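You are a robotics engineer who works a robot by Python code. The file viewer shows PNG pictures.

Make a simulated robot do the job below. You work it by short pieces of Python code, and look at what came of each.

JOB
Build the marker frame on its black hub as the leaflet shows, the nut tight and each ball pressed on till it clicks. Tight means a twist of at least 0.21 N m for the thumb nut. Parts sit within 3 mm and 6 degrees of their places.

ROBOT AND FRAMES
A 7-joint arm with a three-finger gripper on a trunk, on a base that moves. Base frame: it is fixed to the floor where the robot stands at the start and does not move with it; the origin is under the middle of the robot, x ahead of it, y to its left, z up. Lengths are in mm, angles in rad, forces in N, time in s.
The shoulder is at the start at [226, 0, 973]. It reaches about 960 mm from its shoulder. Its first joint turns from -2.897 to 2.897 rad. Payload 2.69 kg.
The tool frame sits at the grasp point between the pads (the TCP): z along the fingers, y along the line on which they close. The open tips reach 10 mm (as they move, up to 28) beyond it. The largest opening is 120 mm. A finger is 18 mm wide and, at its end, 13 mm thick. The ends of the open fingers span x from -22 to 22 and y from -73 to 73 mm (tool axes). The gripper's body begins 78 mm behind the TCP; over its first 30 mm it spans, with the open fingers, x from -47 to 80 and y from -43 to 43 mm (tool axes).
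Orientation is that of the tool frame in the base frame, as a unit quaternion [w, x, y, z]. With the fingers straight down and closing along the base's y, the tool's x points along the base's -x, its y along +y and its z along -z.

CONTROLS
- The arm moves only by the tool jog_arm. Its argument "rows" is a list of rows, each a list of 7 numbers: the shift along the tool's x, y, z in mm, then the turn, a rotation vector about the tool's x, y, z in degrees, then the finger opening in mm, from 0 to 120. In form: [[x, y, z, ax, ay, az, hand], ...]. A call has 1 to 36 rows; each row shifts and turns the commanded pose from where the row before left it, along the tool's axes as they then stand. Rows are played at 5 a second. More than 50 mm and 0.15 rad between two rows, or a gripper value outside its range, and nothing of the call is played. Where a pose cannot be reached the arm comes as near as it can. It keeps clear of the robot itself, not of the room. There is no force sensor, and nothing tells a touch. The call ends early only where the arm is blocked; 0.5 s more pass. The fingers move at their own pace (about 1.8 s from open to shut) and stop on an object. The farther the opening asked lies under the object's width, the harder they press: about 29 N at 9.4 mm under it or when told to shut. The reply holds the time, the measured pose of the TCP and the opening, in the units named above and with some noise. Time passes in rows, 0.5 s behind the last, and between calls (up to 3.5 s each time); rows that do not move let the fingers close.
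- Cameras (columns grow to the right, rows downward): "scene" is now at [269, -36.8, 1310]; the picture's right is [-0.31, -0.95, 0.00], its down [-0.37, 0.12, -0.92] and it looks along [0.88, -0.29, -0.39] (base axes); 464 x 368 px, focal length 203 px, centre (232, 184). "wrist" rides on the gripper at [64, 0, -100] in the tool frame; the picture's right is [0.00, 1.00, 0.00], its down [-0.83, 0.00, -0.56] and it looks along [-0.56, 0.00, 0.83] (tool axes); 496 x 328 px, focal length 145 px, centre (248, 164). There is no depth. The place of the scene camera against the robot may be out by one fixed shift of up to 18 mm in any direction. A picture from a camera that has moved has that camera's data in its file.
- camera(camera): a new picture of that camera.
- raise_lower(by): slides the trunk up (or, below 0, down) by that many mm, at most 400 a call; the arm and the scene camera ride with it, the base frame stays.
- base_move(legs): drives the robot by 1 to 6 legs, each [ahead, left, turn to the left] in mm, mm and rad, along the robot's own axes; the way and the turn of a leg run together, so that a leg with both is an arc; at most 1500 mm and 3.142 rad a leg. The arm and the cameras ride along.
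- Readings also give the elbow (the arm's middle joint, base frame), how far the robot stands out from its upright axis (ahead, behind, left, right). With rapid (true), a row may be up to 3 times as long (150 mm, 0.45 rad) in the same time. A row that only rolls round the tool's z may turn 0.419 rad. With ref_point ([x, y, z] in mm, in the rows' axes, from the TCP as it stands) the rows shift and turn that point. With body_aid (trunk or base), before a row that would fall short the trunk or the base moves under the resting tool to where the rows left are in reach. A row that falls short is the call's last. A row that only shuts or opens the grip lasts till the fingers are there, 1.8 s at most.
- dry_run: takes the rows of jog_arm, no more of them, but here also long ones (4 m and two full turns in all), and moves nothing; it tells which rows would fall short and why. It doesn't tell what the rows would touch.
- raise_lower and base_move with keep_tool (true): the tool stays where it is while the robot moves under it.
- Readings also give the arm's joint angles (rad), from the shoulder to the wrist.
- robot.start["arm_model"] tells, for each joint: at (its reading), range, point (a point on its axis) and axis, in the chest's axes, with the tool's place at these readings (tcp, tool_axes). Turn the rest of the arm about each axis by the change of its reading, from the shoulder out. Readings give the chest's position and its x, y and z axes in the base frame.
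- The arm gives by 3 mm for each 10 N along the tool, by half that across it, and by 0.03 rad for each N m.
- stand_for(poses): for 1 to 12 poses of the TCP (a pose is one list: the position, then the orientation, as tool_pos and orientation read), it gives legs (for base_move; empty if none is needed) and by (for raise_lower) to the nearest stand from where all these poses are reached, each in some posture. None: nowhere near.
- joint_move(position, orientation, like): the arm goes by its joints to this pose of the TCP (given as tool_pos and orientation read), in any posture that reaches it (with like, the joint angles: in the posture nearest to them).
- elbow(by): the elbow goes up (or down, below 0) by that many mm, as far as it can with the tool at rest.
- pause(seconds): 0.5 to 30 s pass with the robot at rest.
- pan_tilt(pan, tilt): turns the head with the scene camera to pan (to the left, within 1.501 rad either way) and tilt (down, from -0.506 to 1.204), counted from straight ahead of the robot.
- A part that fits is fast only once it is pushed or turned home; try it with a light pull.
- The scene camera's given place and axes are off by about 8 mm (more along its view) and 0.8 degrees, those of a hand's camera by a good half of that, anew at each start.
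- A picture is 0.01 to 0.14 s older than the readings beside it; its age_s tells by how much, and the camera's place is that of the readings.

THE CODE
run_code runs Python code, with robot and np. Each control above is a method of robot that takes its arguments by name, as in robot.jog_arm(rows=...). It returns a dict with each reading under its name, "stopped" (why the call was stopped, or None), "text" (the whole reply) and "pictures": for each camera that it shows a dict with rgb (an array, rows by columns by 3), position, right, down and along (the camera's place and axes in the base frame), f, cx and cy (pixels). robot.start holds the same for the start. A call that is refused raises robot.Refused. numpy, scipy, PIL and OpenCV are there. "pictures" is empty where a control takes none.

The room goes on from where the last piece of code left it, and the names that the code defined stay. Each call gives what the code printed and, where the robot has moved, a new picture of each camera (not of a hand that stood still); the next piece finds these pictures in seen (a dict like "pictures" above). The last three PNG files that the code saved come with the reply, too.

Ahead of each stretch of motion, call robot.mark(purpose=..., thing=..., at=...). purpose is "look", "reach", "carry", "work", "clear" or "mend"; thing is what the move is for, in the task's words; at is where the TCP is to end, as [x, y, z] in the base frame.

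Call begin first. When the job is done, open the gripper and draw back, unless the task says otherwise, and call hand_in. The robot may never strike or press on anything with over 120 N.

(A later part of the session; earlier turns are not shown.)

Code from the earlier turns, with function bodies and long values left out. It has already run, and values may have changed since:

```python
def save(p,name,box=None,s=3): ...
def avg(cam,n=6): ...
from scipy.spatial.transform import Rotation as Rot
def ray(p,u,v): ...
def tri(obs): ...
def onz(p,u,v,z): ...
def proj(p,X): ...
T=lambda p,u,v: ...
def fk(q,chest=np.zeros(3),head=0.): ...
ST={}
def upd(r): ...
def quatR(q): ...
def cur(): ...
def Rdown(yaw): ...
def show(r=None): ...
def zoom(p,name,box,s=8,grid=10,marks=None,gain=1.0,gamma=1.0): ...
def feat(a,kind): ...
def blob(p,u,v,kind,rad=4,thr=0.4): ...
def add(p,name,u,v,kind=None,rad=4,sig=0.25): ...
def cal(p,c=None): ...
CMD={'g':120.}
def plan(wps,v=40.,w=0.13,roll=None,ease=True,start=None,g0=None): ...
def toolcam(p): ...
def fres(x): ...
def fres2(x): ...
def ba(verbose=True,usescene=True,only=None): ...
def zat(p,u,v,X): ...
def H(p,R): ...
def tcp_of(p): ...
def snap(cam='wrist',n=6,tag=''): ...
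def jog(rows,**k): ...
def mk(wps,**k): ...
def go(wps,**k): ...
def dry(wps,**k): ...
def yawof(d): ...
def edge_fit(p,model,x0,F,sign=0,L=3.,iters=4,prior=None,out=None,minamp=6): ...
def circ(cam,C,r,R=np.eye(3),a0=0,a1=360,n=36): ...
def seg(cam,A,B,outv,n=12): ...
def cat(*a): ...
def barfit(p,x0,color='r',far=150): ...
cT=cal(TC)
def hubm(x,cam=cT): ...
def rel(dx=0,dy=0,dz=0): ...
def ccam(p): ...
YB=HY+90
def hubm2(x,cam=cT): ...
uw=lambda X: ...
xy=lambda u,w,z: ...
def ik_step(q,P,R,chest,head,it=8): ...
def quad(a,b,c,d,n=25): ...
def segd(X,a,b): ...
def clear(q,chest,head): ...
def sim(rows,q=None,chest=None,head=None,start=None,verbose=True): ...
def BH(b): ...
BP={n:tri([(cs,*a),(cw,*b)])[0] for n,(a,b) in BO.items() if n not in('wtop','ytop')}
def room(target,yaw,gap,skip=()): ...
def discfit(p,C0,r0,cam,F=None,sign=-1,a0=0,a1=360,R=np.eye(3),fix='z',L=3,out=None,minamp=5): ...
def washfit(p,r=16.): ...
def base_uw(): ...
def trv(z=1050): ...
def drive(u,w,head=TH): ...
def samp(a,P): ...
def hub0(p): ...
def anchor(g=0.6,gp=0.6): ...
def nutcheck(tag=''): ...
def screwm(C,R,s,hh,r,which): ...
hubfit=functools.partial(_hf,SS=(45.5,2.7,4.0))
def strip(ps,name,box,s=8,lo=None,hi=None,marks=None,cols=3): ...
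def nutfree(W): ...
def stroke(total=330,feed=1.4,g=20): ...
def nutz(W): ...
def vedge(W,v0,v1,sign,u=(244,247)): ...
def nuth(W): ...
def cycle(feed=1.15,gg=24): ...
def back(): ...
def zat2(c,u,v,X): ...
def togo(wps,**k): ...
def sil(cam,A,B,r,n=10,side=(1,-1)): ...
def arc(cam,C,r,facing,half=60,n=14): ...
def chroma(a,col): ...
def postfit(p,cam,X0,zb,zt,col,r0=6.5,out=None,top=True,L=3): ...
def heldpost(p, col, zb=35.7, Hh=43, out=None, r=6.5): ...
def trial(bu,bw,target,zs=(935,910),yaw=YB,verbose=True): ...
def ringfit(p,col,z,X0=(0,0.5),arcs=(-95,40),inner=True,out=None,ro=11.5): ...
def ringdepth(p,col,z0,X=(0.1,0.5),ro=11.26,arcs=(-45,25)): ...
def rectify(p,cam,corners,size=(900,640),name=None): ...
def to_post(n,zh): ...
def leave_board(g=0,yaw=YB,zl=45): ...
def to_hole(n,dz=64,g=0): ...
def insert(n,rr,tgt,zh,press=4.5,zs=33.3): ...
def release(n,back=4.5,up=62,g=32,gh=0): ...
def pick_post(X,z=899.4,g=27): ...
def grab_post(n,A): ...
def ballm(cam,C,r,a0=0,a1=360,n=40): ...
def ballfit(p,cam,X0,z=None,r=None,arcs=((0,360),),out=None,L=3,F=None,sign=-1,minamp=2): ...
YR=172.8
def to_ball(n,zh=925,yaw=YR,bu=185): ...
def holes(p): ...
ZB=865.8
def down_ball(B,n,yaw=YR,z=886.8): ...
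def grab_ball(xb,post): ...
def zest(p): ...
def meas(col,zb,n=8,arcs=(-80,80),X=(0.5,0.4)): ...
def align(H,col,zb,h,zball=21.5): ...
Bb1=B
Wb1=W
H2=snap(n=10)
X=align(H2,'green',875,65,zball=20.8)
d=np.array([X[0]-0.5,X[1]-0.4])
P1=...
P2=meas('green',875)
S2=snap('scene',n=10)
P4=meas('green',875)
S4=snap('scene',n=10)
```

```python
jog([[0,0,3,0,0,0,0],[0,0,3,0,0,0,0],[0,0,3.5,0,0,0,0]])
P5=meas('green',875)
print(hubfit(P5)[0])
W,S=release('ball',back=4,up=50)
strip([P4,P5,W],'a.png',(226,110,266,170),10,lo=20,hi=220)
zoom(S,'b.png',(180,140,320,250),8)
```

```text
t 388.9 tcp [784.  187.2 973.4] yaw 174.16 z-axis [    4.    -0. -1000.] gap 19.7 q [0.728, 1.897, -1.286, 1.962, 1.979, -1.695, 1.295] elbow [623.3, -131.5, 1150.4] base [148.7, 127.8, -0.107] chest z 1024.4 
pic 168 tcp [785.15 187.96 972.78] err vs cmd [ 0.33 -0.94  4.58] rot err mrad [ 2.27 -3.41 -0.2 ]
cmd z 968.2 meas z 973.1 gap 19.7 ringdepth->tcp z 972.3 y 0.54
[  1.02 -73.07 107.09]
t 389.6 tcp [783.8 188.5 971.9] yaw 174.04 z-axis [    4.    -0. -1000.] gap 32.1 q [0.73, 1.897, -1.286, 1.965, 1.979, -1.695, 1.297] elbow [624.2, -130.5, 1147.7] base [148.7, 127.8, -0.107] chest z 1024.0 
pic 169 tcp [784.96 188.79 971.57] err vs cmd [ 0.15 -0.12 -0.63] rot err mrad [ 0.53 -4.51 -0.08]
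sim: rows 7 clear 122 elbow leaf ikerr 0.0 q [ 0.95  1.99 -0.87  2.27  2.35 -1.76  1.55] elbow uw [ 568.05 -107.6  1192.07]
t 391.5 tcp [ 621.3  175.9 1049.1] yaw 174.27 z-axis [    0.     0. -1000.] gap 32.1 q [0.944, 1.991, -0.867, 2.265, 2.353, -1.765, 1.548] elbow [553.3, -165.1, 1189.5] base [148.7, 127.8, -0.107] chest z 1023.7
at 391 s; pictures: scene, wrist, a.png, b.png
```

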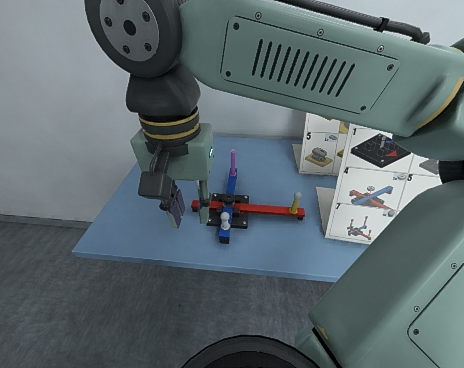

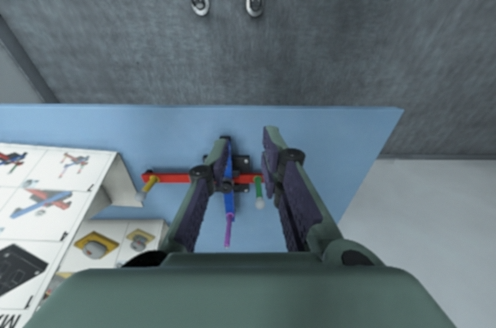

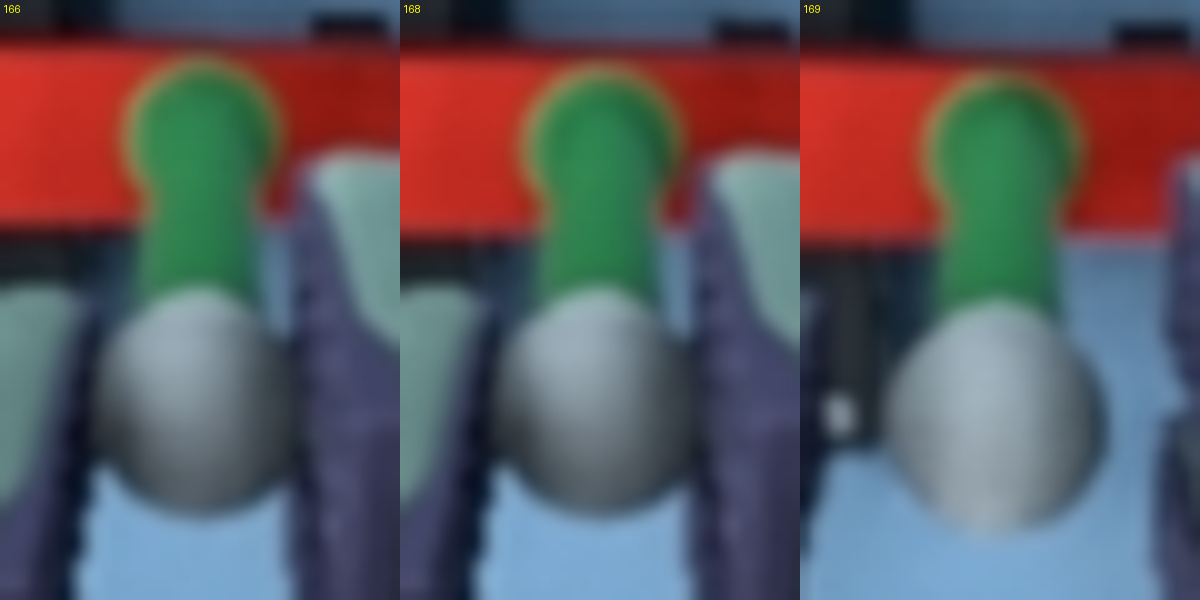

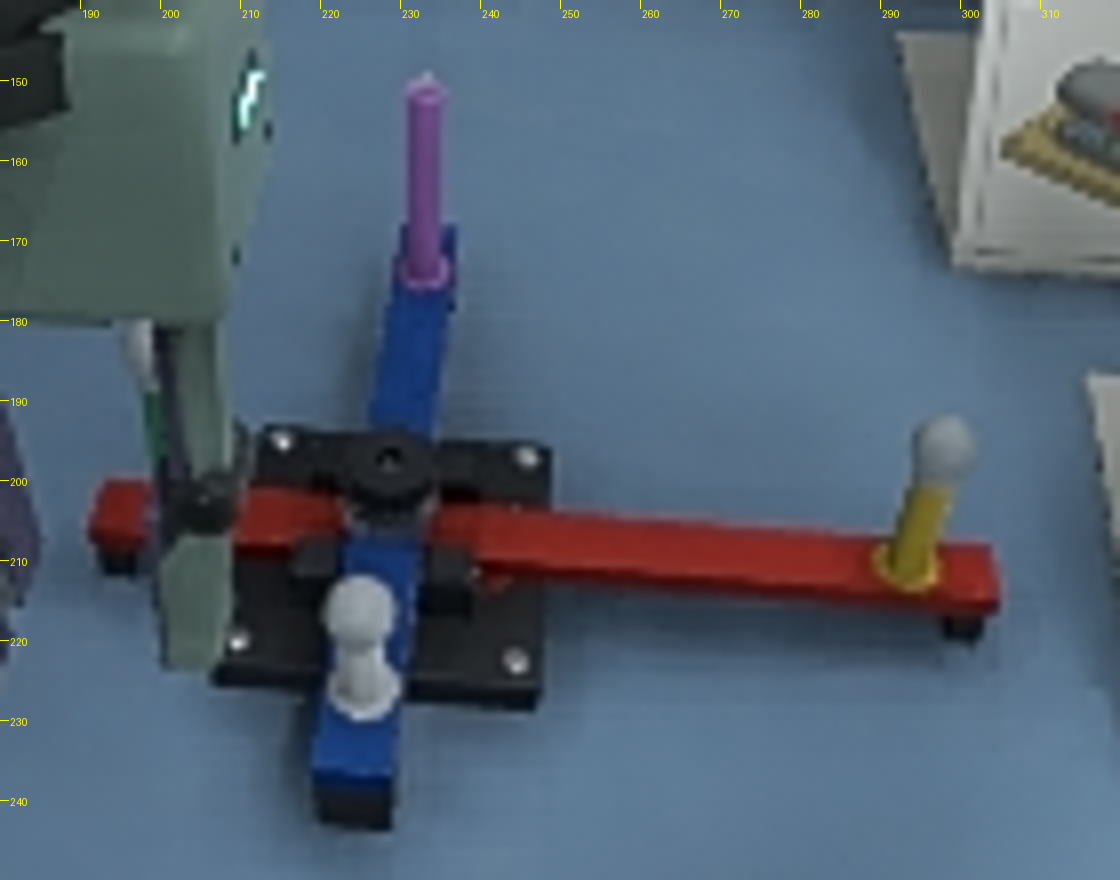

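```python
for p,top,bot in ((Bb1,216.9,211.0),(Wb1,237.5,230.8)):
    c=ccam(p);a=p['rgb'].mean(2)
    col=a[:,252:262].mean(1);g=np.gradient(col);i=int(top);seg_=g[i-3:i+4];t=(np.clip(seg_-.4*seg_.max(),0,None)*(np.arange(i-3,i+4)+.5)).sum()/np.clip(seg_-.4*seg_.max(),0,None).sum()
    i=int(bot);seg_=-g[i-3:i+3];b=(np.clip(seg_-.4*seg_.max(),0,None)*(np.arange(i-3,i+3)+.5)).sum()/np.clip(seg_-.4*seg_.max(),0,None).sum()
    ax=-Rdown(YR)[:,0]
    e=[];f=ballfit(p,c,BP['b4'],z=ZB,arcs=((100,260),),out=e);B4=np.array([*f[0][:2],ZB])
    Pb=onz(c,257,b,852.5)
    print(t,b,f,'bottom edge s',(Pb-B4)@ax,[((onz(c,257,t,z)-B4)@ax).round(1) for z in (863.5,864.5,865.5,866.5)])
```

```text
216.84738158619427 210.57351613631235 (array([ 951.98, -794.56,   10.12]), 0.1805790332624832, 20) bottom edge s 10.921593866850221 [np.float64(14.0), np.float64(12.6), np.float64(11.3), np.float64(9.9)]
237.86157966719855 230.66874618637829 (array([ 953.51, -795.33,    9.48]), 0.25183229919673084, 20) bottom edge s 11.902847360080823 [np.float64(13.1), np.float64(11.4), np.float64(9.6), np.float64(7.8)]
at 391 s; pictures: none, as the robot has not moved
```

```python
TL=24
def Rt(yaw,tl=TL): return Rdown(yaw)@Rot.from_rotvec([0,-np.radians(tl),0]).as_matrix()
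RB=Rt(YR);print(RB)
B4=np.array([952.8,-795.2,ZB]);BT=np.array([0.1,0.45,24.6])
robot.mark(purpose="reach", thing="ball", at=(B4-RB@BT).tolist())
drive(185,-650);anchor(.8,.5)
P=B4-RB@[0.1,0.45,62];u,w,_=uw(P)
wps=[(xy(720,-588+(w+600)*.2,1042),Rt(YR,4),30),(xy(u-75,w*.85-600*.15,990),Rt(YR,18),30),(P-18*RB[:,2],RB,30),(P,RB,30)]
rows=mk(wps,v=42);sim(rows);print(np.array(rows))
print(robot.dry_run(rows=rows)['text'][:400])
```

```text
[[-0.91  0.13  0.4 ]
 [ 0.11  0.99 -0.05]
 [-0.41  0.   -0.91]]
t 398.1 tcp [ 586.7 -614.6 1049.6] yaw 174.38 z-axis [   -2.     0. -1000.] gap 32.1 q [0.942, 1.991, -0.869, 2.265, 2.353, -1.765, 1.546] elbow [519.8, -961.1, 1190.3] base [111.8, -665.0, -0.111] chest z 1023.3 
base uw [ 179.58 -649.98    0.  ] cmd [ 586.7  -614.6  1049.55] cmd yaw 173.96
sim: rows 12 clear 76 fing leaf ikerr 0.0 q [ 0.93  1.63 -1.33  1.75  1.37 -1.51  0.82] elbow uw [ 645.47 -924.69 1054.68]
[[-15.37 -13.75   1.01   0.01  -0.9    0.33  30.  ]
 [-31.79 -25.4    3.67   0.02  -1.79   0.66  30.  ]
 [-33.39 -19.76   5.87   0.02  -1.94   0.52  30.  ]
 [-35.76 -15.77   8.52   0.    -2.48   0.    30.  ]
 [-37.12 -13.78  11.89   0.    -2.48  -0.    30.  ]
 [-37.   -11.96  15.26  -0.    -2.48   0.    30.  ]
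 [-35.42 -10.3   18.45   0.    -2.48   0.    30.  ]
 [-32.41  -8.81  21.29  -0.    -2.48   0.    30.  ]
 [-28.89  -7.8   25.51  -0.    -2.68  -0.    30.  ]
 [-23.49  -6.39  34.6    0.    -2.82   0.    30.  ]
 [ -7.3   -1.44  25.93   0.    -1.56   0.    30.  ]
 [  0.51   0.06  12.42   0.     0.     0.    30.  ]]
every row is in reach
at 398 s; pictures: scene, wrist
```

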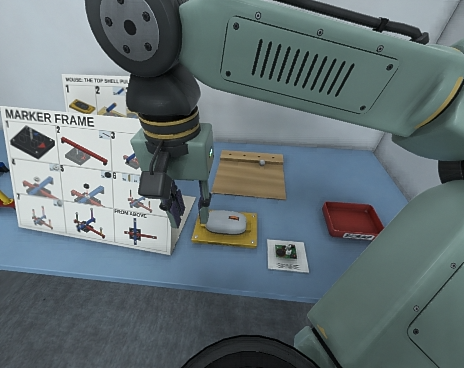

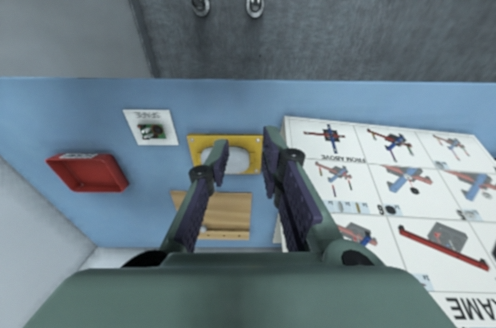

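```python
wps=[(p_,R_,32) for p_,R_,g_ in wps]
togo(wps,v=42)
B=snap(n=10)
e=[];f=ballfit(B,ccam(B),B4,z=ZB,arcs=((60,300),),out=e);print(f)
cm=ccam(B);ax=-Rdown(YR)[:,0];B4m=np.array([*f[0][:2],ZB])
ry=Rdown(YR)[:,1]
m=e+[proj(cm,B4m+11.3*ax+k*ry+[0,0,-.7]) for k in range(-40,41,5)]+[proj(cm,B4m+11.3*ax+k*ry+[0,0,-13.3]) for k in range(-40,41,5)]
strip([B,B],'a.png',(212,105,282,175),8,lo=0,hi=200,marks={1:m})
```

```text
sim: rows 12 clear 76 fing leaf ikerr 0.0 q [ 0.93  1.63 -1.33  1.75  1.37 -1.51  0.82] elbow uw [ 645.47 -924.69 1054.68]
t 401.3 tcp [ 927.3 -792.6  920.4] yaw 172.48 z-axis [ 401.  -52. -915.] gap 32.1 q [0.944, 1.663, -1.363, 1.754, 1.391, -1.477, 0.836] elbow [543.1, -989.1, 1066.4] base [111.8, -665.1, -0.111] chest z 1024.1 
pic 171 tcp [ 926.45 -793.62  921.33] err vs cmd [-1.1  -1.07 -0.11] rot err mrad [ 2.74 -0.12 -0.31]
(array([ 952.83, -794.6 ,   10.35]), 0.2690830338884212, 30)
at 401 s; pictures: scene, wrist, a.png
```

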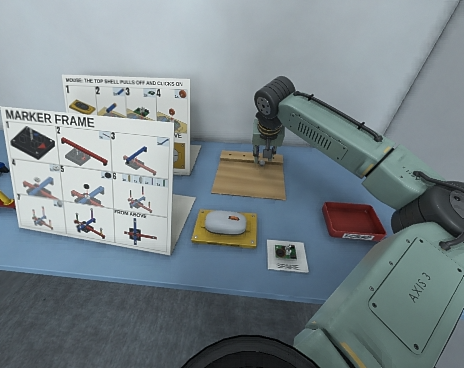

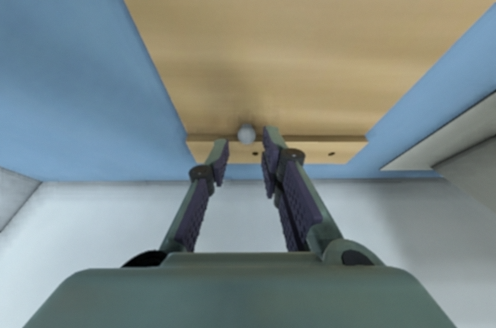

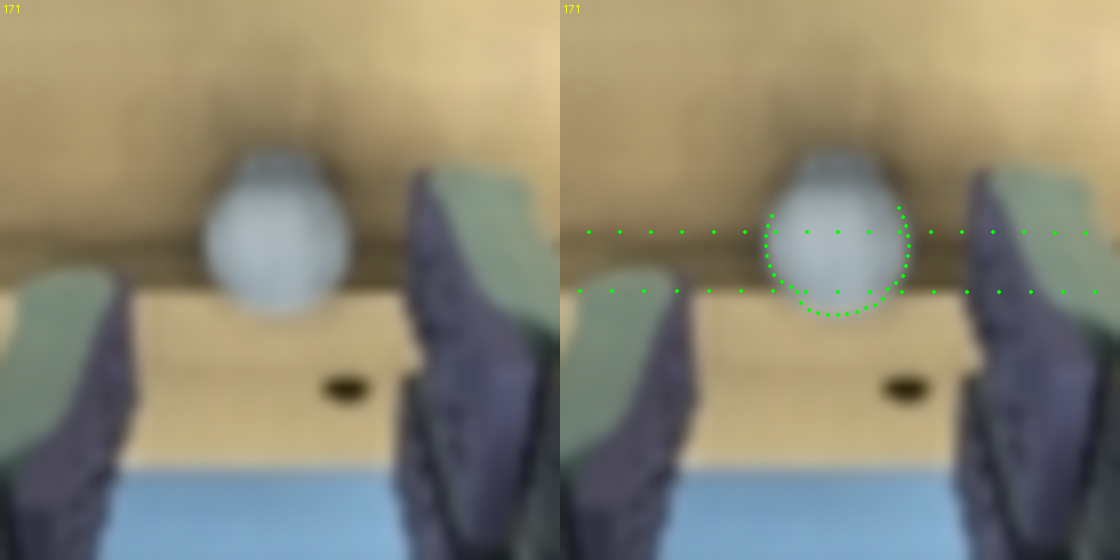

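```python
G=B4m-RB@[0.1,0.45,29]
jog(mk([(G-16*RB[:,2],RB,32),(G,RB,32)],v=14))
W=snap(n=12)
def tcam(p,z=None):
    # wrist camera at the mean of commanded and read poses
    P=(ST['tool_pos']+p['tcp']+CMD['p'])/3;R=Rot.from_matrix([p['R'],CMD['R']]).mean().as_matrix();q=dict(p);q['cmd']=(P,R);return ccam(q),P,R
cm,Pm,Rm=tcam(W)
e=[];f=ballfit(W,cm,B4m,z=ZB,arcs=((60,300),),out=e);Bm=np.array([*f[0][:2],ZB]);print(f,'ball in tool',Rm.T@(Bm-Pm))
print('by radius',ballfit(W,cT,[0,0,29],r=10.2,arcs=((60,300),)))
m=e+[proj(cm,Bm+11.3*ax+k*ry+[0,0,-.7]) for k in range(-40,41,5)]+[proj(cm,Bm+11.3*ax+k*ry+[0,0,-13.3]) for k in range(-40,41,5)]
strip([W,W],'a.png',(212,112,282,182),8,lo=0,hi=200,marks={1:m})
```

```text
t 403.3 tcp [ 941.  -794.4  892.5] yaw 172.63 z-axis [ 402.  -53. -914.] gap 32.1 q [0.925, 1.642, -1.41, 1.721, 1.361, -1.431, 0.826] elbow [549.5, -985.0, 1051.1] base [111.8, -665.1, -0.111] chest z 1020.4 
pic 172 tcp [ 940.78 -795.56  892.06] err vs cmd [-0.38 -1.98 -0.28] rot err mrad [ 3.56  0.97 -2.33]
(array([ 952.2 , -794.4 ,   10.02]), 0.24991598266358875, 30) ball in tool [ 0.6   1.49 28.73]
by radius (array([-0.6 ,  1.51, 31.11]), 0.2501846625902462, 30)
at 403 s; pictures: scene, wrist, a.png
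```

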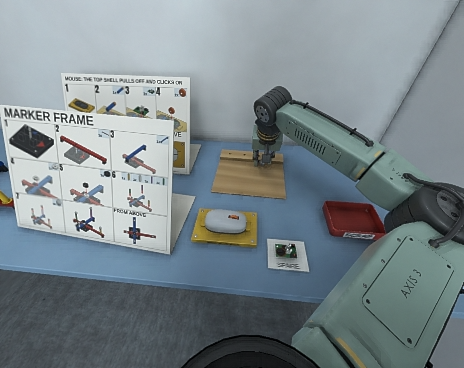

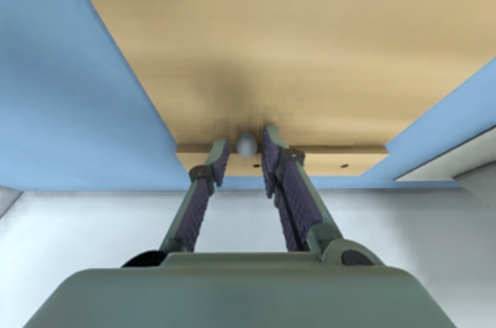

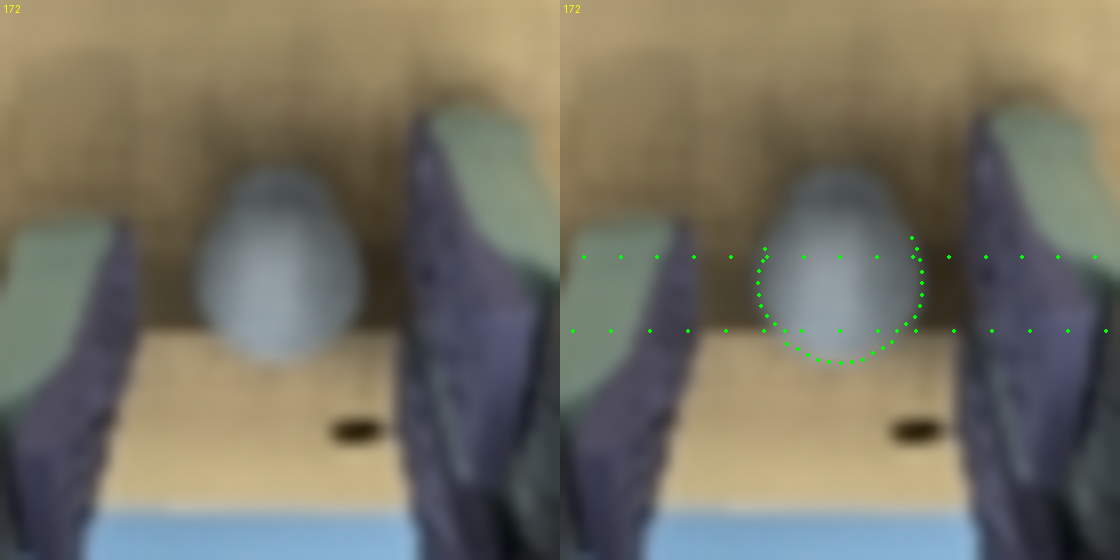

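```python
jog([[0.4,1.0,2.5,0,0,0,32],[0,0,1.9,0,0,0,32]])
W2=snap(n=12)
cm,Pm,Rm=tcam(W2)
e=[];f=ballfit(W2,cm,B4m,z=ZB,arcs=((60,300),),out=e);Bm=np.array([*f[0][:2],ZB]);print(f,'ball in tool',Rm.T@(Bm-Pm))
print('by radius',ballfit(W2,cT,[0,0,25],r=10.1,arcs=((60,300),)))
m=e+[proj(cm,Bm+11.3*ax+k*ry+[0,0,-.7]) for k in range(-40,41,5)]+[proj(cm,Bm+11.3*ax+k*ry+[0,0,-13.3]) for k in range(-40,41,5)]
strip([W2,W2],'a.png',(212,112,282,182),8,lo=0,hi=200,marks={1:m})
```

```text
t 404.0 tcp [ 942.2 -793.8  888.7] yaw 172.63 z-axis [ 404.  -54. -913.] gap 32.1 q [0.92, 1.637, -1.415, 1.717, 1.353, -1.428, 0.827] elbow [553.5, -984.1, 1052.4] base [111.8, -665.1, -0.111] chest z 1020.9 
pic 173 tcp [ 941.93 -793.35  889.56] err vs cmd [-0.77 -0.58  1.4 ] rot err mrad [ 4.41  1.86 -1.78]
(array([ 952.75, -794.1 ,   10.17]), 0.46815152747092736, 27) ball in tool [-0.26  0.49 25.28]
by radius (array([ 0.19,  0.49, 24.43]), 0.4673364403667736, 27)
at 404 s; pictures: scene, wrist, a.png
```

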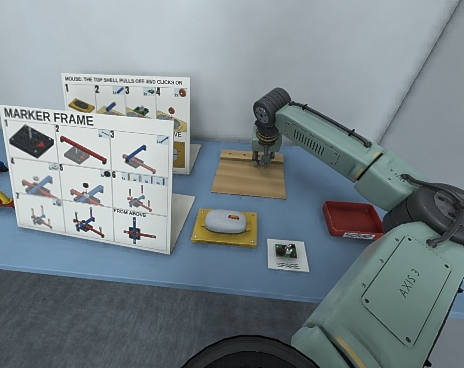

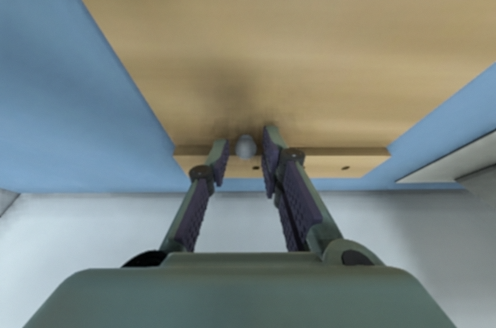

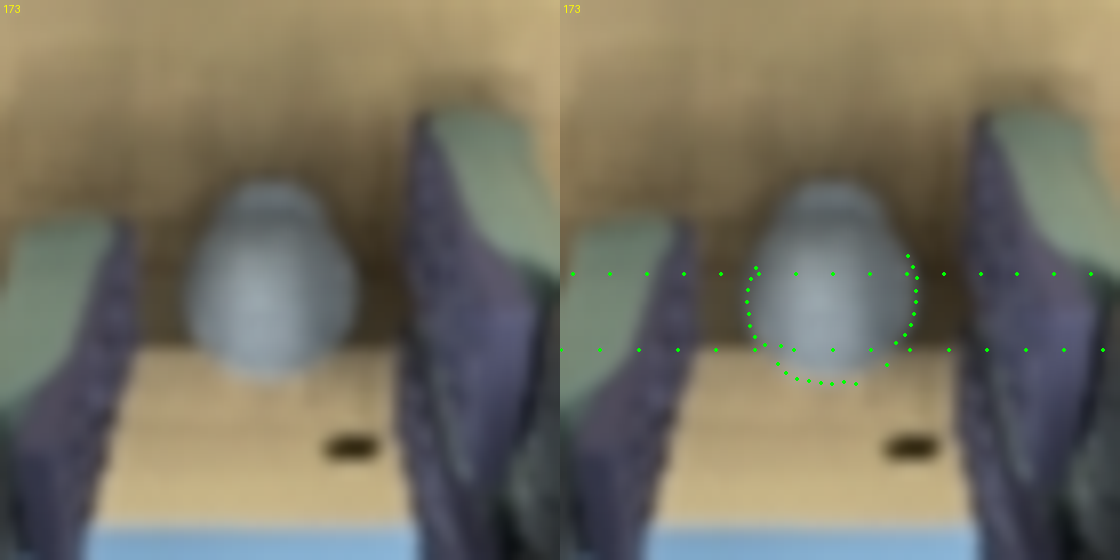

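```python
jog([[0,0,0,0,0,0,0]])
A4=snap(n=12);print(ST['finger_gap'])
e=[];print('by radius',ballfit(A4,cT,[0,0.4,25],r=10.1,arcs=((130,230),),out=e),ballfit(A4,cT,[0,0.4],z=25,arcs=((130,230),)))
strip([W2,A4],'a.png',(222,120,272,170),11,lo=0,hi=200,marks=list(ballm(cT,np.array([0,.45,24.8]),10.1,0,360,24)[0]))
```

```text
t 405.0 tcp [ 942.2 -793.6  888.6] yaw 172.97 z-axis [ 401.  -50. -915.] gap 19.8 q [0.92, 1.635, -1.415, 1.717, 1.354, -1.428, 0.82] elbow [550.7, -983.7, 1049.7] base [111.8, -665.1, -0.111] chest z 1020.9 
pic 174 tcp [ 942.22 -792.58  889.68] err vs cmd [-0.48  0.19  1.53] rot err mrad [2.79 2.8  1.98]
19.8
by radius (array([ 27.44,   0.01, -20.18]), 1.2145813146820408, 11) (array([ 5.99, -0.53, 15.88]), 1.214559308599735, 11)
at 405 s; pictures: scene, wrist, a.png
```

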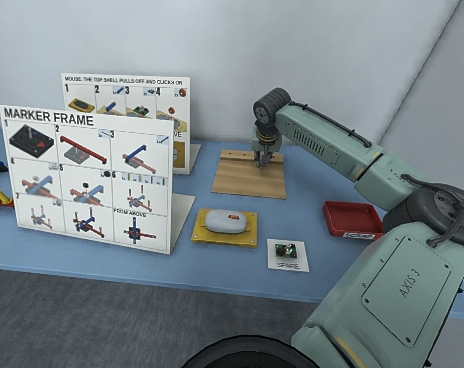

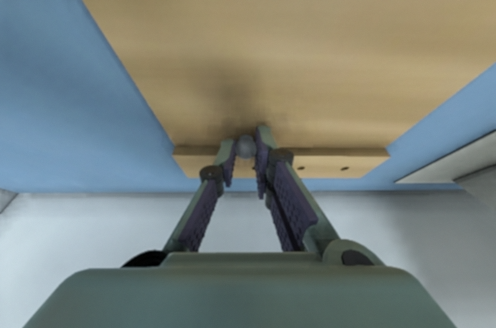

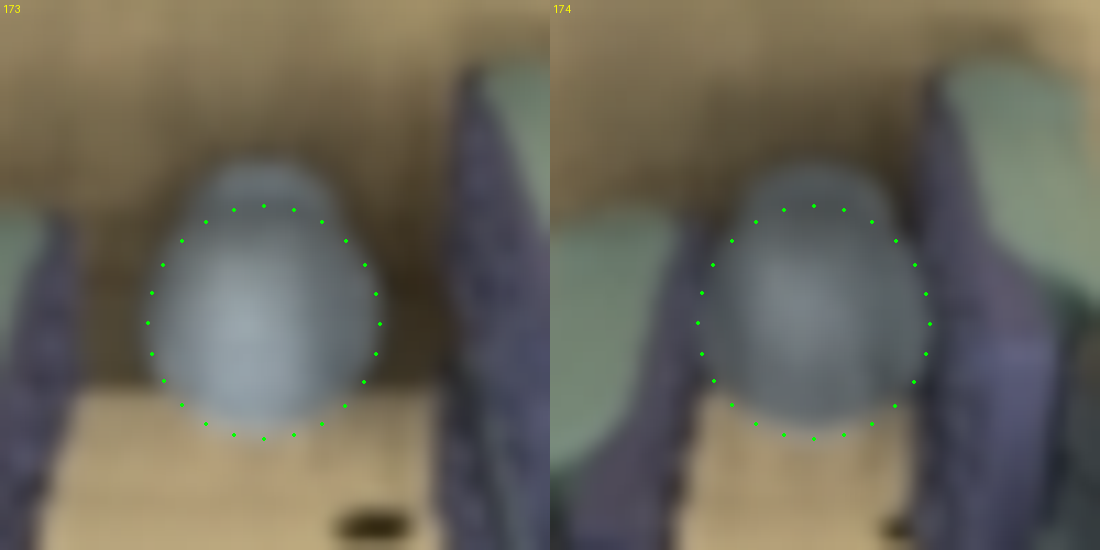

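```python
RP=Rt(YB);BT=np.array([0.1,0.45,24.8]);SEAT=np.array([902.3,100.8,885+85+12.8])
robot.mark(purpose="carry", thing="ball", at=(SEAT-RP@BT).tolist())
jog([[0,0,-a,0,0,0,0] for a in(4,9,13)]);B4p=snap(n=10);print(ST['finger_gap'])
strip([A4,B4p],'a.png',(222,120,272,170),11,lo=0,hi=200,marks=list(ballm(cT,np.array([0,.45,24.8]),10.1,0,360,24)[0]))
p0=CMD['p'];u0,w0,_=uw(p0);b=base_uw();wt=b[1]+98
T=xy(b[0]+480,b[1]+98,1055)
wps=[(p0+[-14,2,30],RP,0),(xy(u0-150,w0*.75+(-600)*.25,1025),RP,0),(xy(745,min(-585,w0*.25+wt*.75),1050),RP,0),(T,RP,0)]
rows=mk(wps,v=42);sim(rows);print(robot.dry_run(rows=rows)['text'][:400])
```

```text
t 406.1 tcp [ 932.7 -792.4  912.6] yaw 172.87 z-axis [ 404.  -53. -913.] gap 19.8 q [0.934, 1.66, -1.372, 1.738, 1.386, -1.466, 0.826] elbow [548.1, -985.2, 1060.3] base [111.8, -665.1, -0.111] chest z 1020.8 
pic 175 tcp [ 933.11 -791.4   913.22] err vs cmd [0.9  0.05 1.32] rot err mrad [3.   1.36 1.66]
19.8
sim: rows 12 clear 55 fing leaf ikerr 0.0 q [ 1.02  2.04 -0.69  2.45  2.11 -1.71  1.64] elbow uw [ 587.32 -907.66 1207.58]
every row is in reach
at 406 s; pictures: scene, wrist, a.png
```

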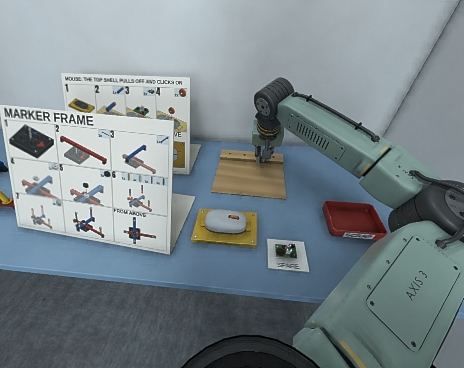

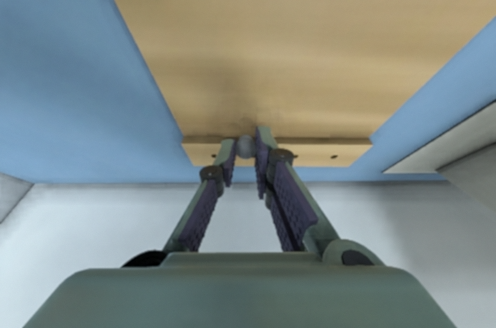

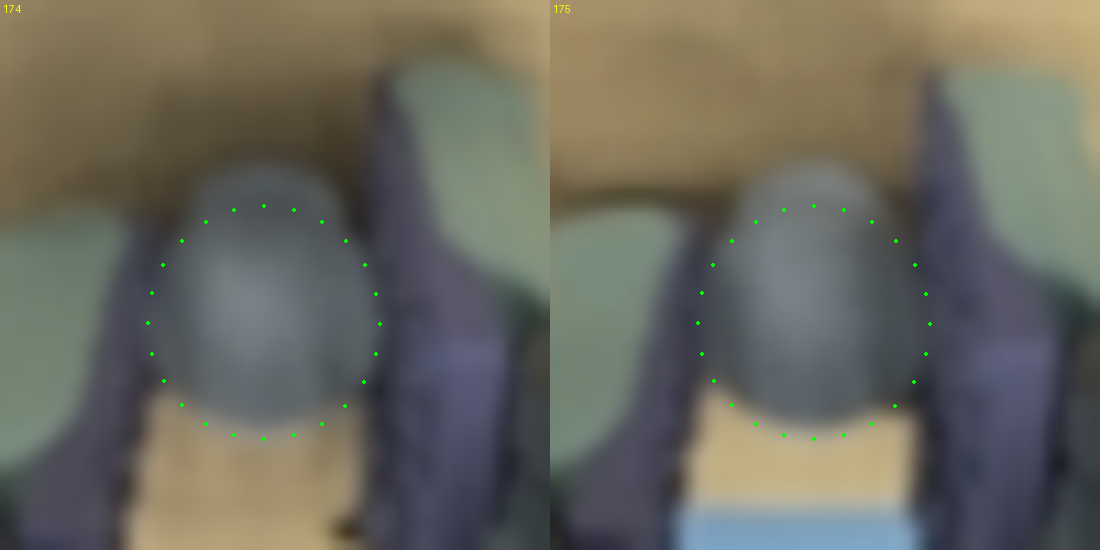

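```python
togo(wps,v=42)
drive(133,137);anchor(.8,.5)
P=SEAT+[0,0,21]-RP@BT;p0=CMD['p'];mid=(p0+P)/2;mid[2]=1062
d=(p0-P)*[1,1,0];d/=np.linalg.norm(d)
wps=[(mid,RP,0),(P+8*d+[0,0,20],RP,0),(P,RP,0)]
rows=mk(wps,v=38);sim(rows);t=robot.dry_run(rows=rows)['text'];print(t[:300])
if t.startswith('every row'):
    togo(wps,v=38);H1=snap(n=12)
    zoom(H1,'a.png',(206,70,286,170),9)
```

```text
sim: rows 12 clear 55 fing leaf ikerr 0.0 q [ 1.02  2.04 -0.69  2.45  2.11 -1.71  1.64] elbow uw [ 587.32 -907.66 1207.58]
t 408.8 tcp [ 599.8 -619.1 1054.6] yaw 174.25 z-axis [ 404.  -40. -914.] gap 19.8 q [1.021, 2.026, -0.7, 2.463, 2.103, -1.702, 1.646] elbow [494.3, -965.2, 1212.2] base [111.8, -665.1, -0.111] chest z 1027.3 
t 415.2 tcp [ 635.   172.1 1055.1] yaw 174.03 z-axis [ 403.  -43. -914.] gap 19.8 q [1.019, 2.026, -0.702, 2.461, 2.103, -1.702, 1.646] elbow [524.7, -173.4, 1211.7] base [152.9, 119.8, -0.111] chest z 1028.4 
base uw [139.77 134.89   0.  ] cmd [ 635.   172.1 1054.8] cmd yaw 174.17
sim: rows 9 clear 142 elbow leaf ikerr 0.0 q [ 0.88  1.88 -1.21  1.91  1.61 -1.6   1.07] elbow uw [ 600.45 -106.66 1148.88]
every row is in reach
sim: rows 9 clear 142 elbow leaf ikerr 0.0 q [ 0.88  1.88 -1.21  1.91  1.61 -1.6   1.07] elbow uw [ 600.45 -106.66 1148.88]
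t 417.4 tcp [ 893.4  102.6 1026.5] yaw 174.13 z-axis [ 403.  -40. -914.] gap 19.8 q [0.876, 1.881, -1.21, 1.899, 1.618, -1.599, 1.07] elbow [590.5, -167.0, 1149.2] base [152.9, 119.7, -0.111] chest z 1028.0 
pic 176 tcp [ 894.68  103.4  1027.18] err vs cmd [1.83 1.41 0.68] rot err mrad [ 2.27  0.28 -0.54]
at 417 s; pictures: scene, wrist, a.png
```

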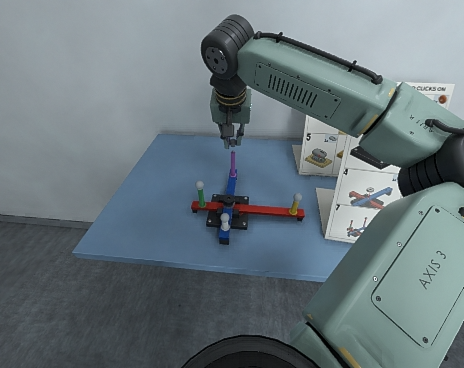

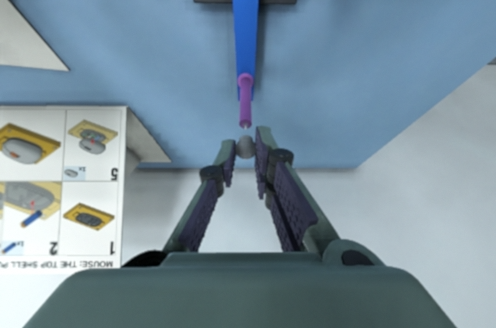

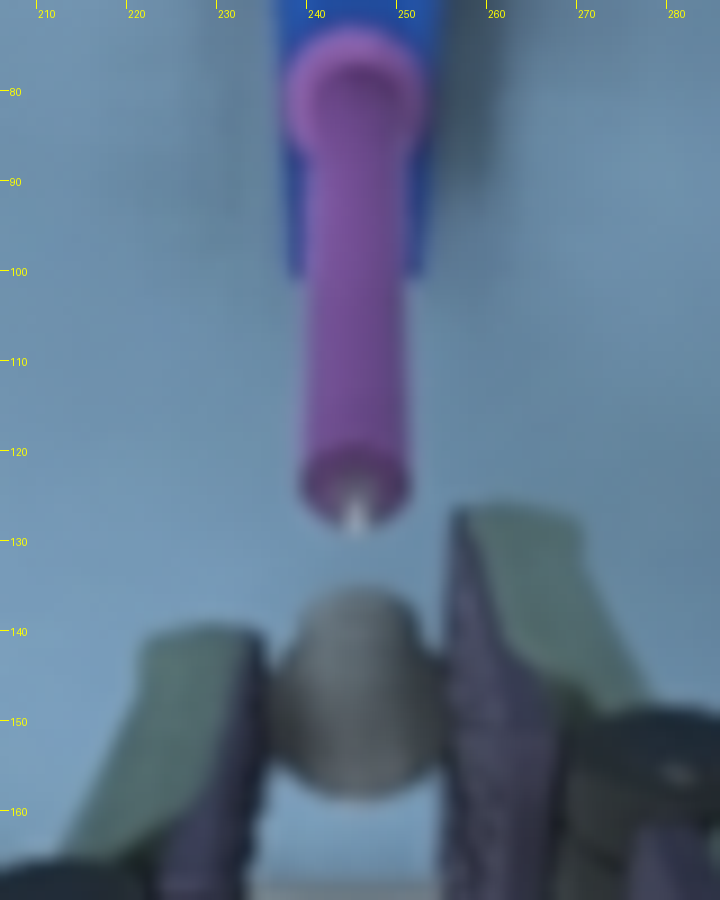

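```python
def purple(H,show_=True):
    cm,Pm,Rm=tcam(H);a=H['rgb'];ax=-Rdown(YB)[:,0];ry=Rdown(YB)[:,1]
    e1=[];fb=ballfit(H,cT,[0,.45],z=24.8,arcs=((125,235),),sign=1,out=e1)
    fb2=edge_fit(H,lambda x:ballm(cT,np.array([x[0],x[1],24.8]),10.15,125,235,14),[0,.45],a[...,2],1)
    Bc=Pm+Rm@np.array([*fb2[0],24.8]);print('ball tool',fb,fb2,'base',Bc)
    ang=np.degrees(np.arctan2(-ax[1],-ax[0]))
    e2=[];fr=edge_fit(H,lambda x:circ(cm,np.array([x[0],x[1],885.5]),11.3,np.eye(3),ang-100,ang+100,30),SEAT[:2],a[...,0],-1,L=3,out=e2)
    d=np.r_[fr[0],0]-Bc;print('ring',fr,'ahead %.2f side %.2f'%(d@ax,d@ry))
    e3=[];res={}
    for zt_ in (968,969,970,971):
        ft=edge_fit(H,lambda x:cat(circ(cm,np.array([x[0],x[1],zt_]),x[2],np.eye(3),ang+80,ang+155,8),circ(cm,np.array([x[0],x[1],zt_]),x[2],np.eye(3),ang+210,ang+285,8),circ(cm,np.array([x[0],x[1],zt_]),x[2],np.eye(3),ang-50,ang+55,10)),[*SEAT[:2],6.6],a[...,1],1,L=2.5,out=e3,minamp=2)
        d=np.r_[ft[0][:2],0]-Bc;print('top',zt_,ft,'ahead %.2f side %.2f'%(d@ax,d@ry))
    fp=postfit(H,cm,SEAT,885,969,'purple');d=np.r_[fp[0][:2],0]-Bc;print('post',fp,'ahead %.2f side %.2f'%(d@ax,d@ry))
    strip([H,H],'a.png',(226,70,266,170),10,lo=20,hi=180,marks={1:e1+e2+e3});return cm,Pm,Rm,Bc
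cm,Pm,Rm,Bc=purple(H1)
```

```text
ball tool (array([ 1.33,  0.38, 10.46]), 0.09384870929430451, 12) (array([0.92, 0.39]), 0.10362667046395838, 13) base [ 902.87  102.14 1003.69]
ring (array([902.1, 101.5]), 0.31866774739780446, 30) ahead -0.70 side -0.72
top 968 (array([904.48, 101.49,   6.74]), 0.26832183788392944, 25) ahead 1.67 side -0.48
top 969 (array([903.59, 101.59,   6.68]), 0.2683222853234881, 25) ahead 0.77 side -0.47
top 970 (array([902.7 , 101.69,   6.63]), 0.268330728767903, 25) ahead -0.13 side -0.47
top 971 (array([901.8 , 101.79,   6.57]), 0.26832781525351357, 25) ahead -1.02 side -0.46
post (array([906.41, 101.27,  10.38]), 0.8149825718685589, 28) ahead 3.61 side -0.50
at 417 s; pictures: a.png
```

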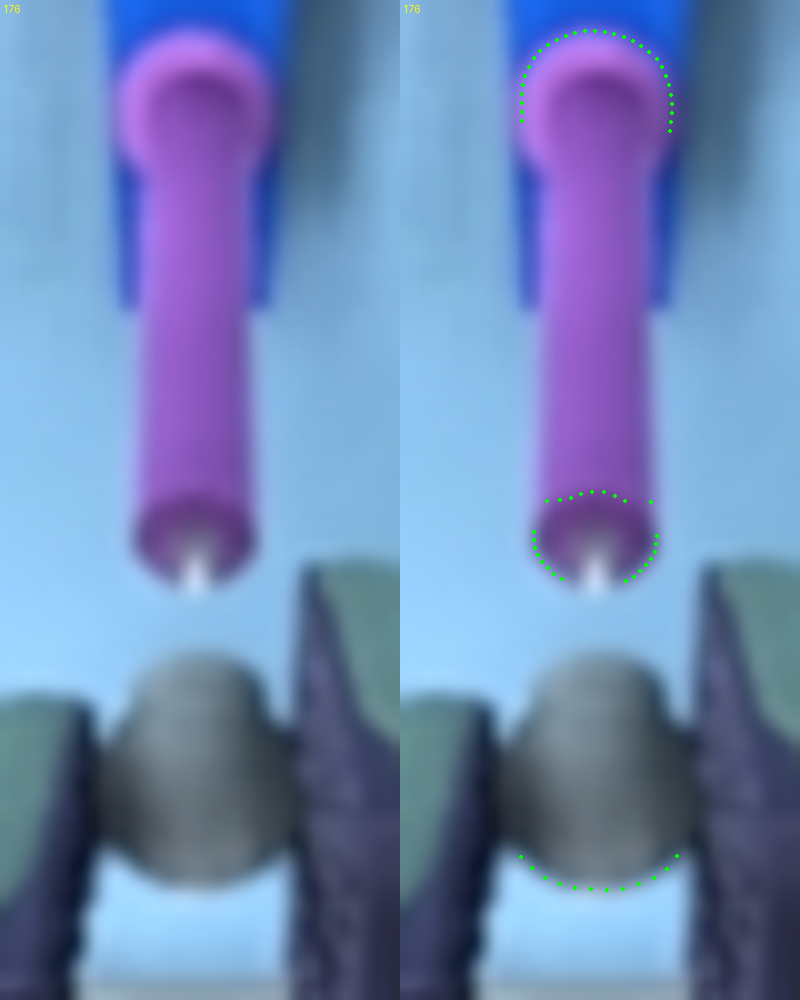

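```python
axB=-Rdown(YB)[:,0];ryB=Rdown(YB)[:,1]
def vrows(steps,g=0):
    return [[*(CMD['R'].T@(a*axB+s*ryB+np.array([0,0,-d]))).round(3).tolist(),0,0,0,g] for a,s,d in steps]
jog(vrows([(-0.5,-0.55,5),(0,0,5)]))
H2=snap(n=12);cm,Pm,Rm,Bc=purple(H2)
```

```text
t 418.2 tcp [ 891.5  102.5 1016.2] yaw 174.03 z-axis [ 402.  -43. -915.] gap 19.8 q [0.883, 1.864, -1.222, 1.92, 1.6, -1.588, 1.08] elbow [586.4, -168.3, 1142.9] base [152.9, 119.7, -0.111] chest z 1027.9 
pic 177 tcp [ 892.14  102.15 1015.81] err vs cmd [-0.16  0.66 -0.69] rot err mrad [1.1  1.1  0.69]
ball tool (array([ 2.07,  0.53, 11.  ]), 0.47869524605516495, 13) (array([0.95, 0.42]), 0.10696198290283598, 13) base [901.16 101.55 993.11]
ring (array([901.51, 101.52]), 0.3182019780010568, 30) ahead 0.34 side 0.01
top 968 (array([903.95, 101.75,   6.54]), 0.20975336376985126, 26) ahead 2.75 side 0.49
top 969 (array([902.97, 101.85,   6.49]), 0.20975052739404454, 26) ahead 1.76 side 0.49
top 970 (array([901.98, 101.95,   6.43]), 0.20974102209036932, 26) ahead 0.77 side 0.48
top 971 (array([900.99, 102.05,   6.37]), 0.20973669950567253, 26) ahead -0.22 side 0.48
post (array([905.48, 101.49,  10.25]), 0.7965652302026682, 27) ahead 4.30 side 0.38
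at 418 s; pictures: scene, wrist, a.png
```

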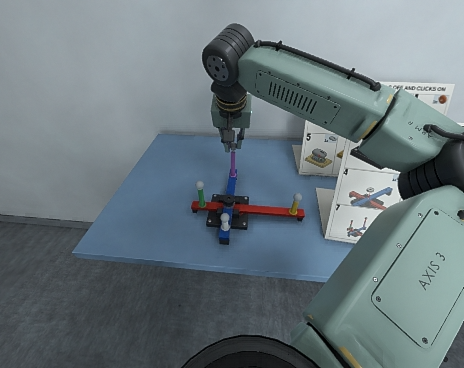

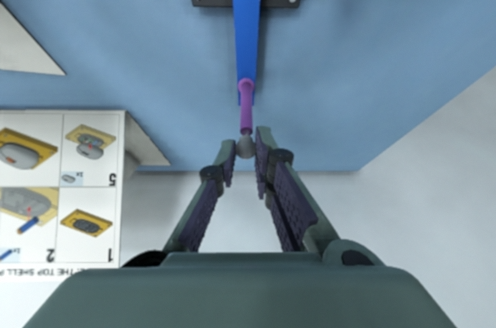

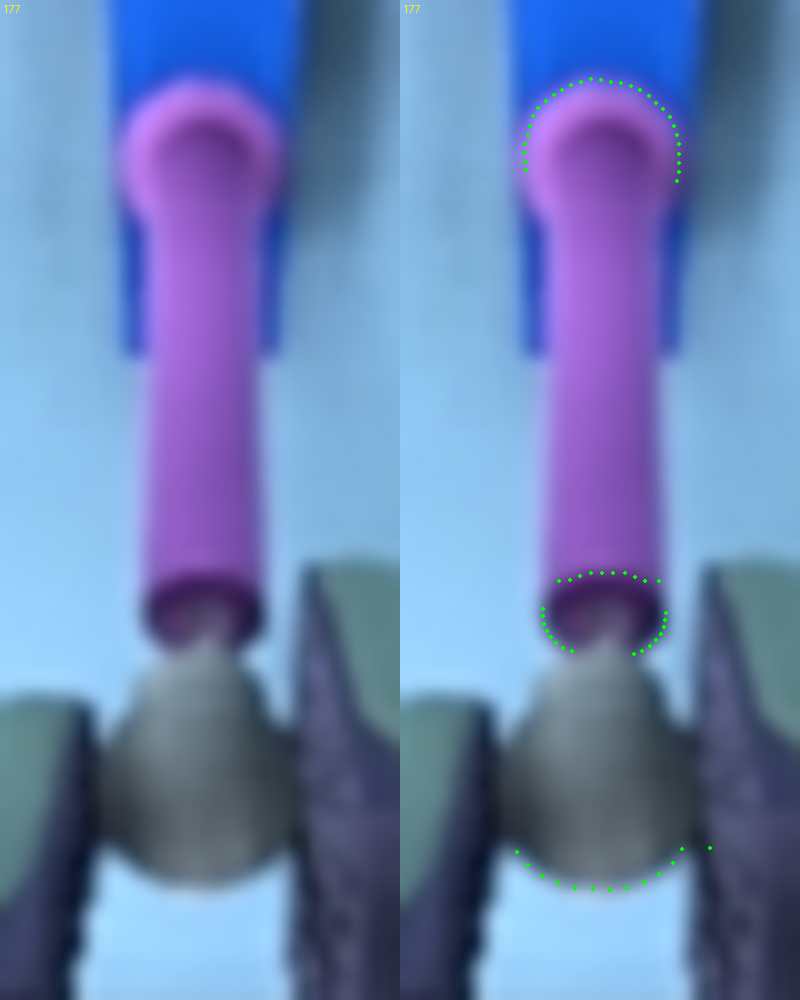

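```python
robot.mark(purpose="work", thing="ball", at=(SEAT-RP@BT-[0,0,1]).tolist())
S1=snap('scene',n=10)
jog(vrows([(0.25,0.35,2),(0,0,3),(0,0,3),(0,0,3)]))
P1=snap(n=12);print('cmd',CMD['p'],'read',ST['tool_pos'],P1['tcp'],ST['finger_gap'])
strip([H2,P1],'a.png',(226,70,266,170),10,lo=20,hi=180)
```

```text
t 419.3 tcp [ 891.8  102.4 1006.9] yaw 174.22 z-axis [ 404.  -38. -914.] gap 19.8 q [0.883, 1.852, -1.236, 1.936, 1.585, -1.581, 1.091] elbow [590.0, -170.9, 1140.3] base [152.9, 119.7, -0.111] chest z 1028.0 
pic 179 tcp [ 891.68  103.11 1008.85] err vs cmd [-0.9   1.3   3.36] rot err mrad [1.58 0.58 1.03]
cmd [ 892.59  101.82 1005.5 ] read [891.8, 102.4, 1006.9] [ 891.68  103.11 1008.85] 19.8
at 419 s; pictures: scene, wrist, a.png
```

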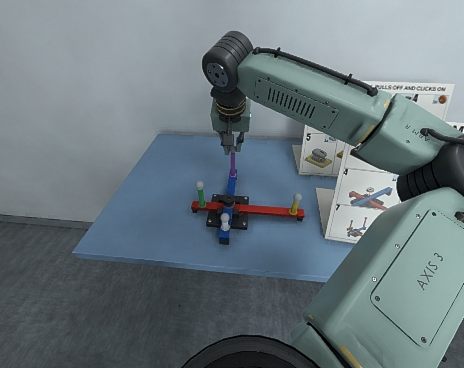

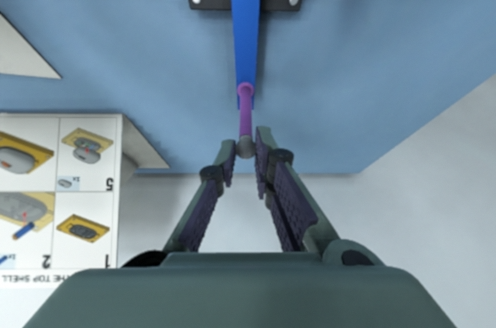

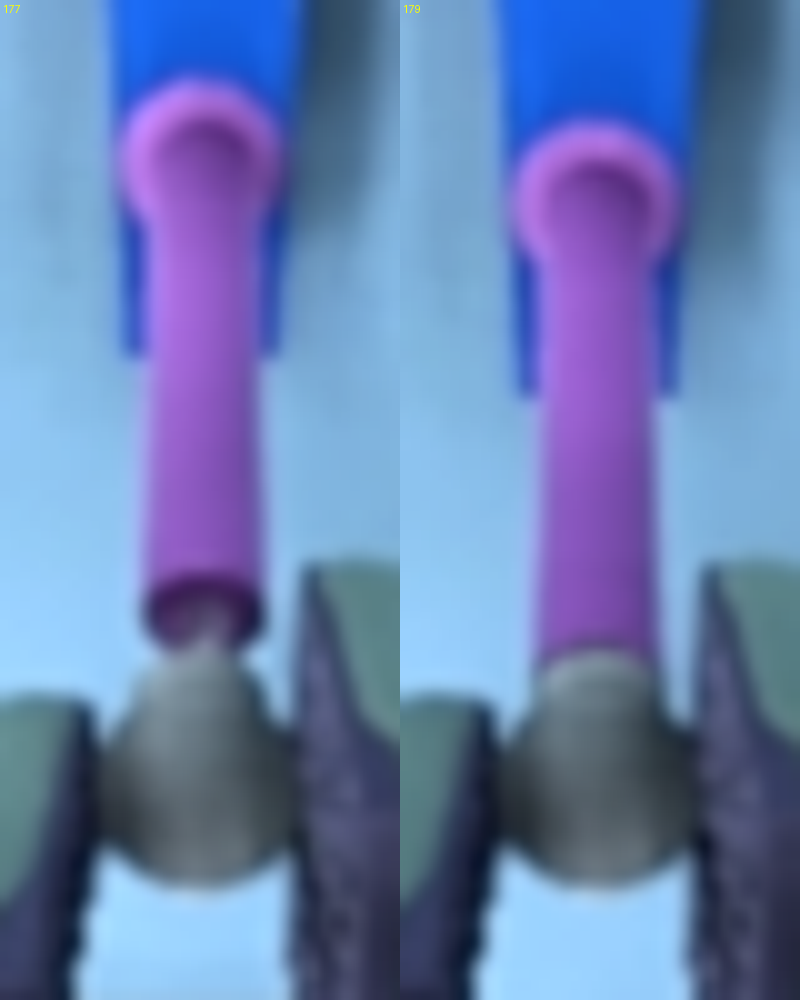

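```python
jog(vrows([(0.5,0,2),(0.4,0,2),(0.4,0,1.8)]))
P2=snap(n=12);S2=snap('scene',n=10);print('cmd',CMD['p'],'read',ST['tool_pos'],P2['tcp'],ST['finger_gap'])
strip([P1,P2],'a.png',(226,70,266,170),10,lo=20,hi=180)
```

```text
t 420.2 tcp [ 892.7  100.4 1005.9] yaw 174.11 z-axis [ 409.  -41. -912.] gap 19.8 q [0.883, 1.848, -1.237, 1.939, 1.576, -1.578, 1.093] elbow [588.4, -168.5, 1138.8] base [152.8, 119.7, -0.111] chest z 1027.5 
pic 180 tcp [ 893.04  103.3  1006.15] err vs cmd [-0.84  1.62  6.45] rot err mrad [ 0.94 -5.26 -0.66]
cmd [893.88 101.68 999.7 ] read [892.7, 100.4, 1005.9] [ 893.04  103.3  1006.15] 19.8
at 420 s; pictures: scene, wrist, a.png
```

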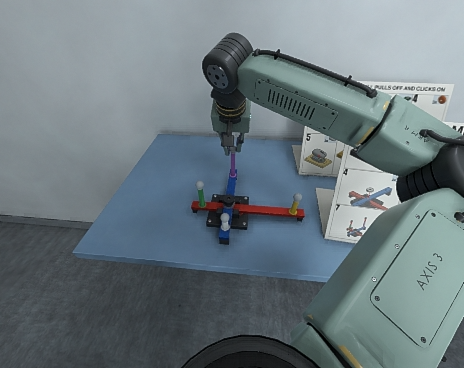

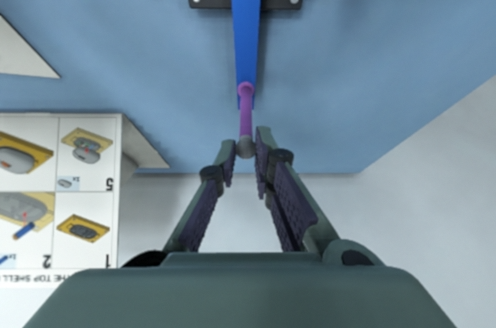

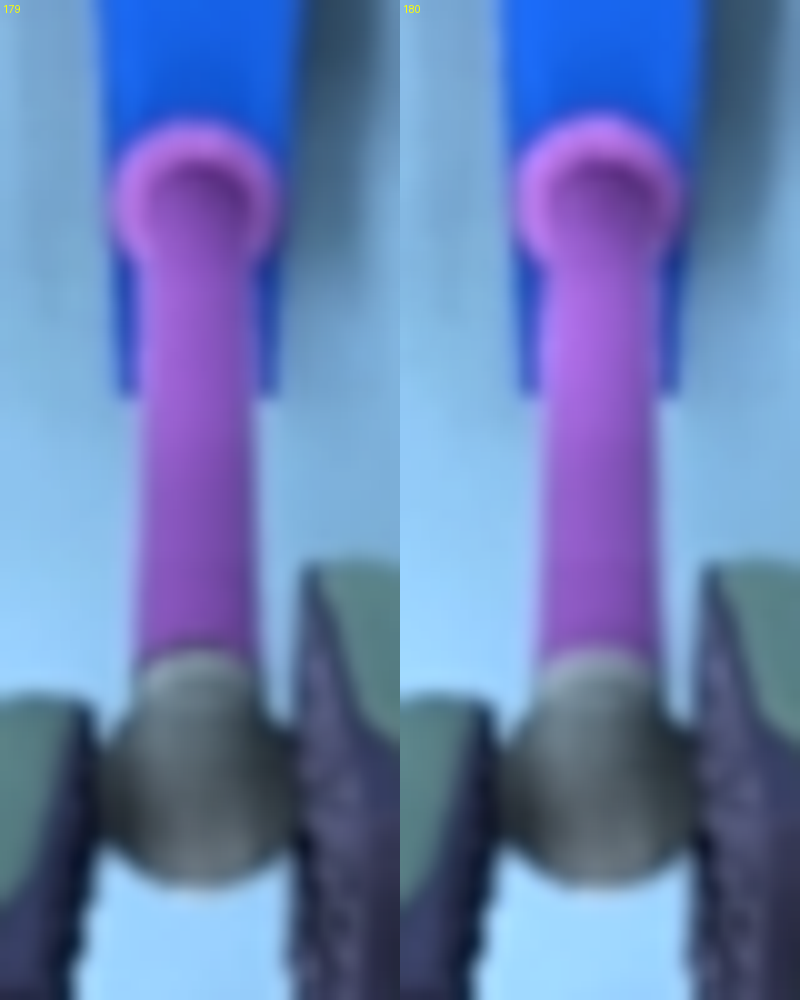

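```python
jog(vrows([(-0.6,0,-3.5),(-0.5,0,-3),(0,0,-2.5),(0,0,-2)]))
P4=snap(n=12);S4=snap('scene',n=10);print('cmd',CMD['p'],'read',ST['tool_pos'],P4['tcp'],ST['finger_gap'])
strip([P2,P4],'a.png',(226,70,266,170),10,lo=20,hi=180)
strip([S2,S4],'b.png',(215,135,250,185),15,lo=10,hi=180)
```

```text
t 421.3 tcp [ 892.7  101.  1011.2] yaw 174.00 z-axis [ 403.  -41. -914.] gap 19.8 q [0.885, 1.864, -1.232, 1.927, 1.597, -1.578, 1.084] elbow [585.3, -171.9, 1144.2] base [152.8, 119.7, -0.111] chest z 1026.1 
pic 182 tcp [ 893.83  101.86 1011.76] err vs cmd [1.05 0.07 1.06] rot err mrad [ 2.75  2.38 -2.25]
cmd [ 892.78  101.8  1010.7 ] read [892.7, 101.0, 1011.2] [ 893.83  101.86 1011.76] 19.8
at 421 s; pictures: scene, wrist, a.png, b.png
```

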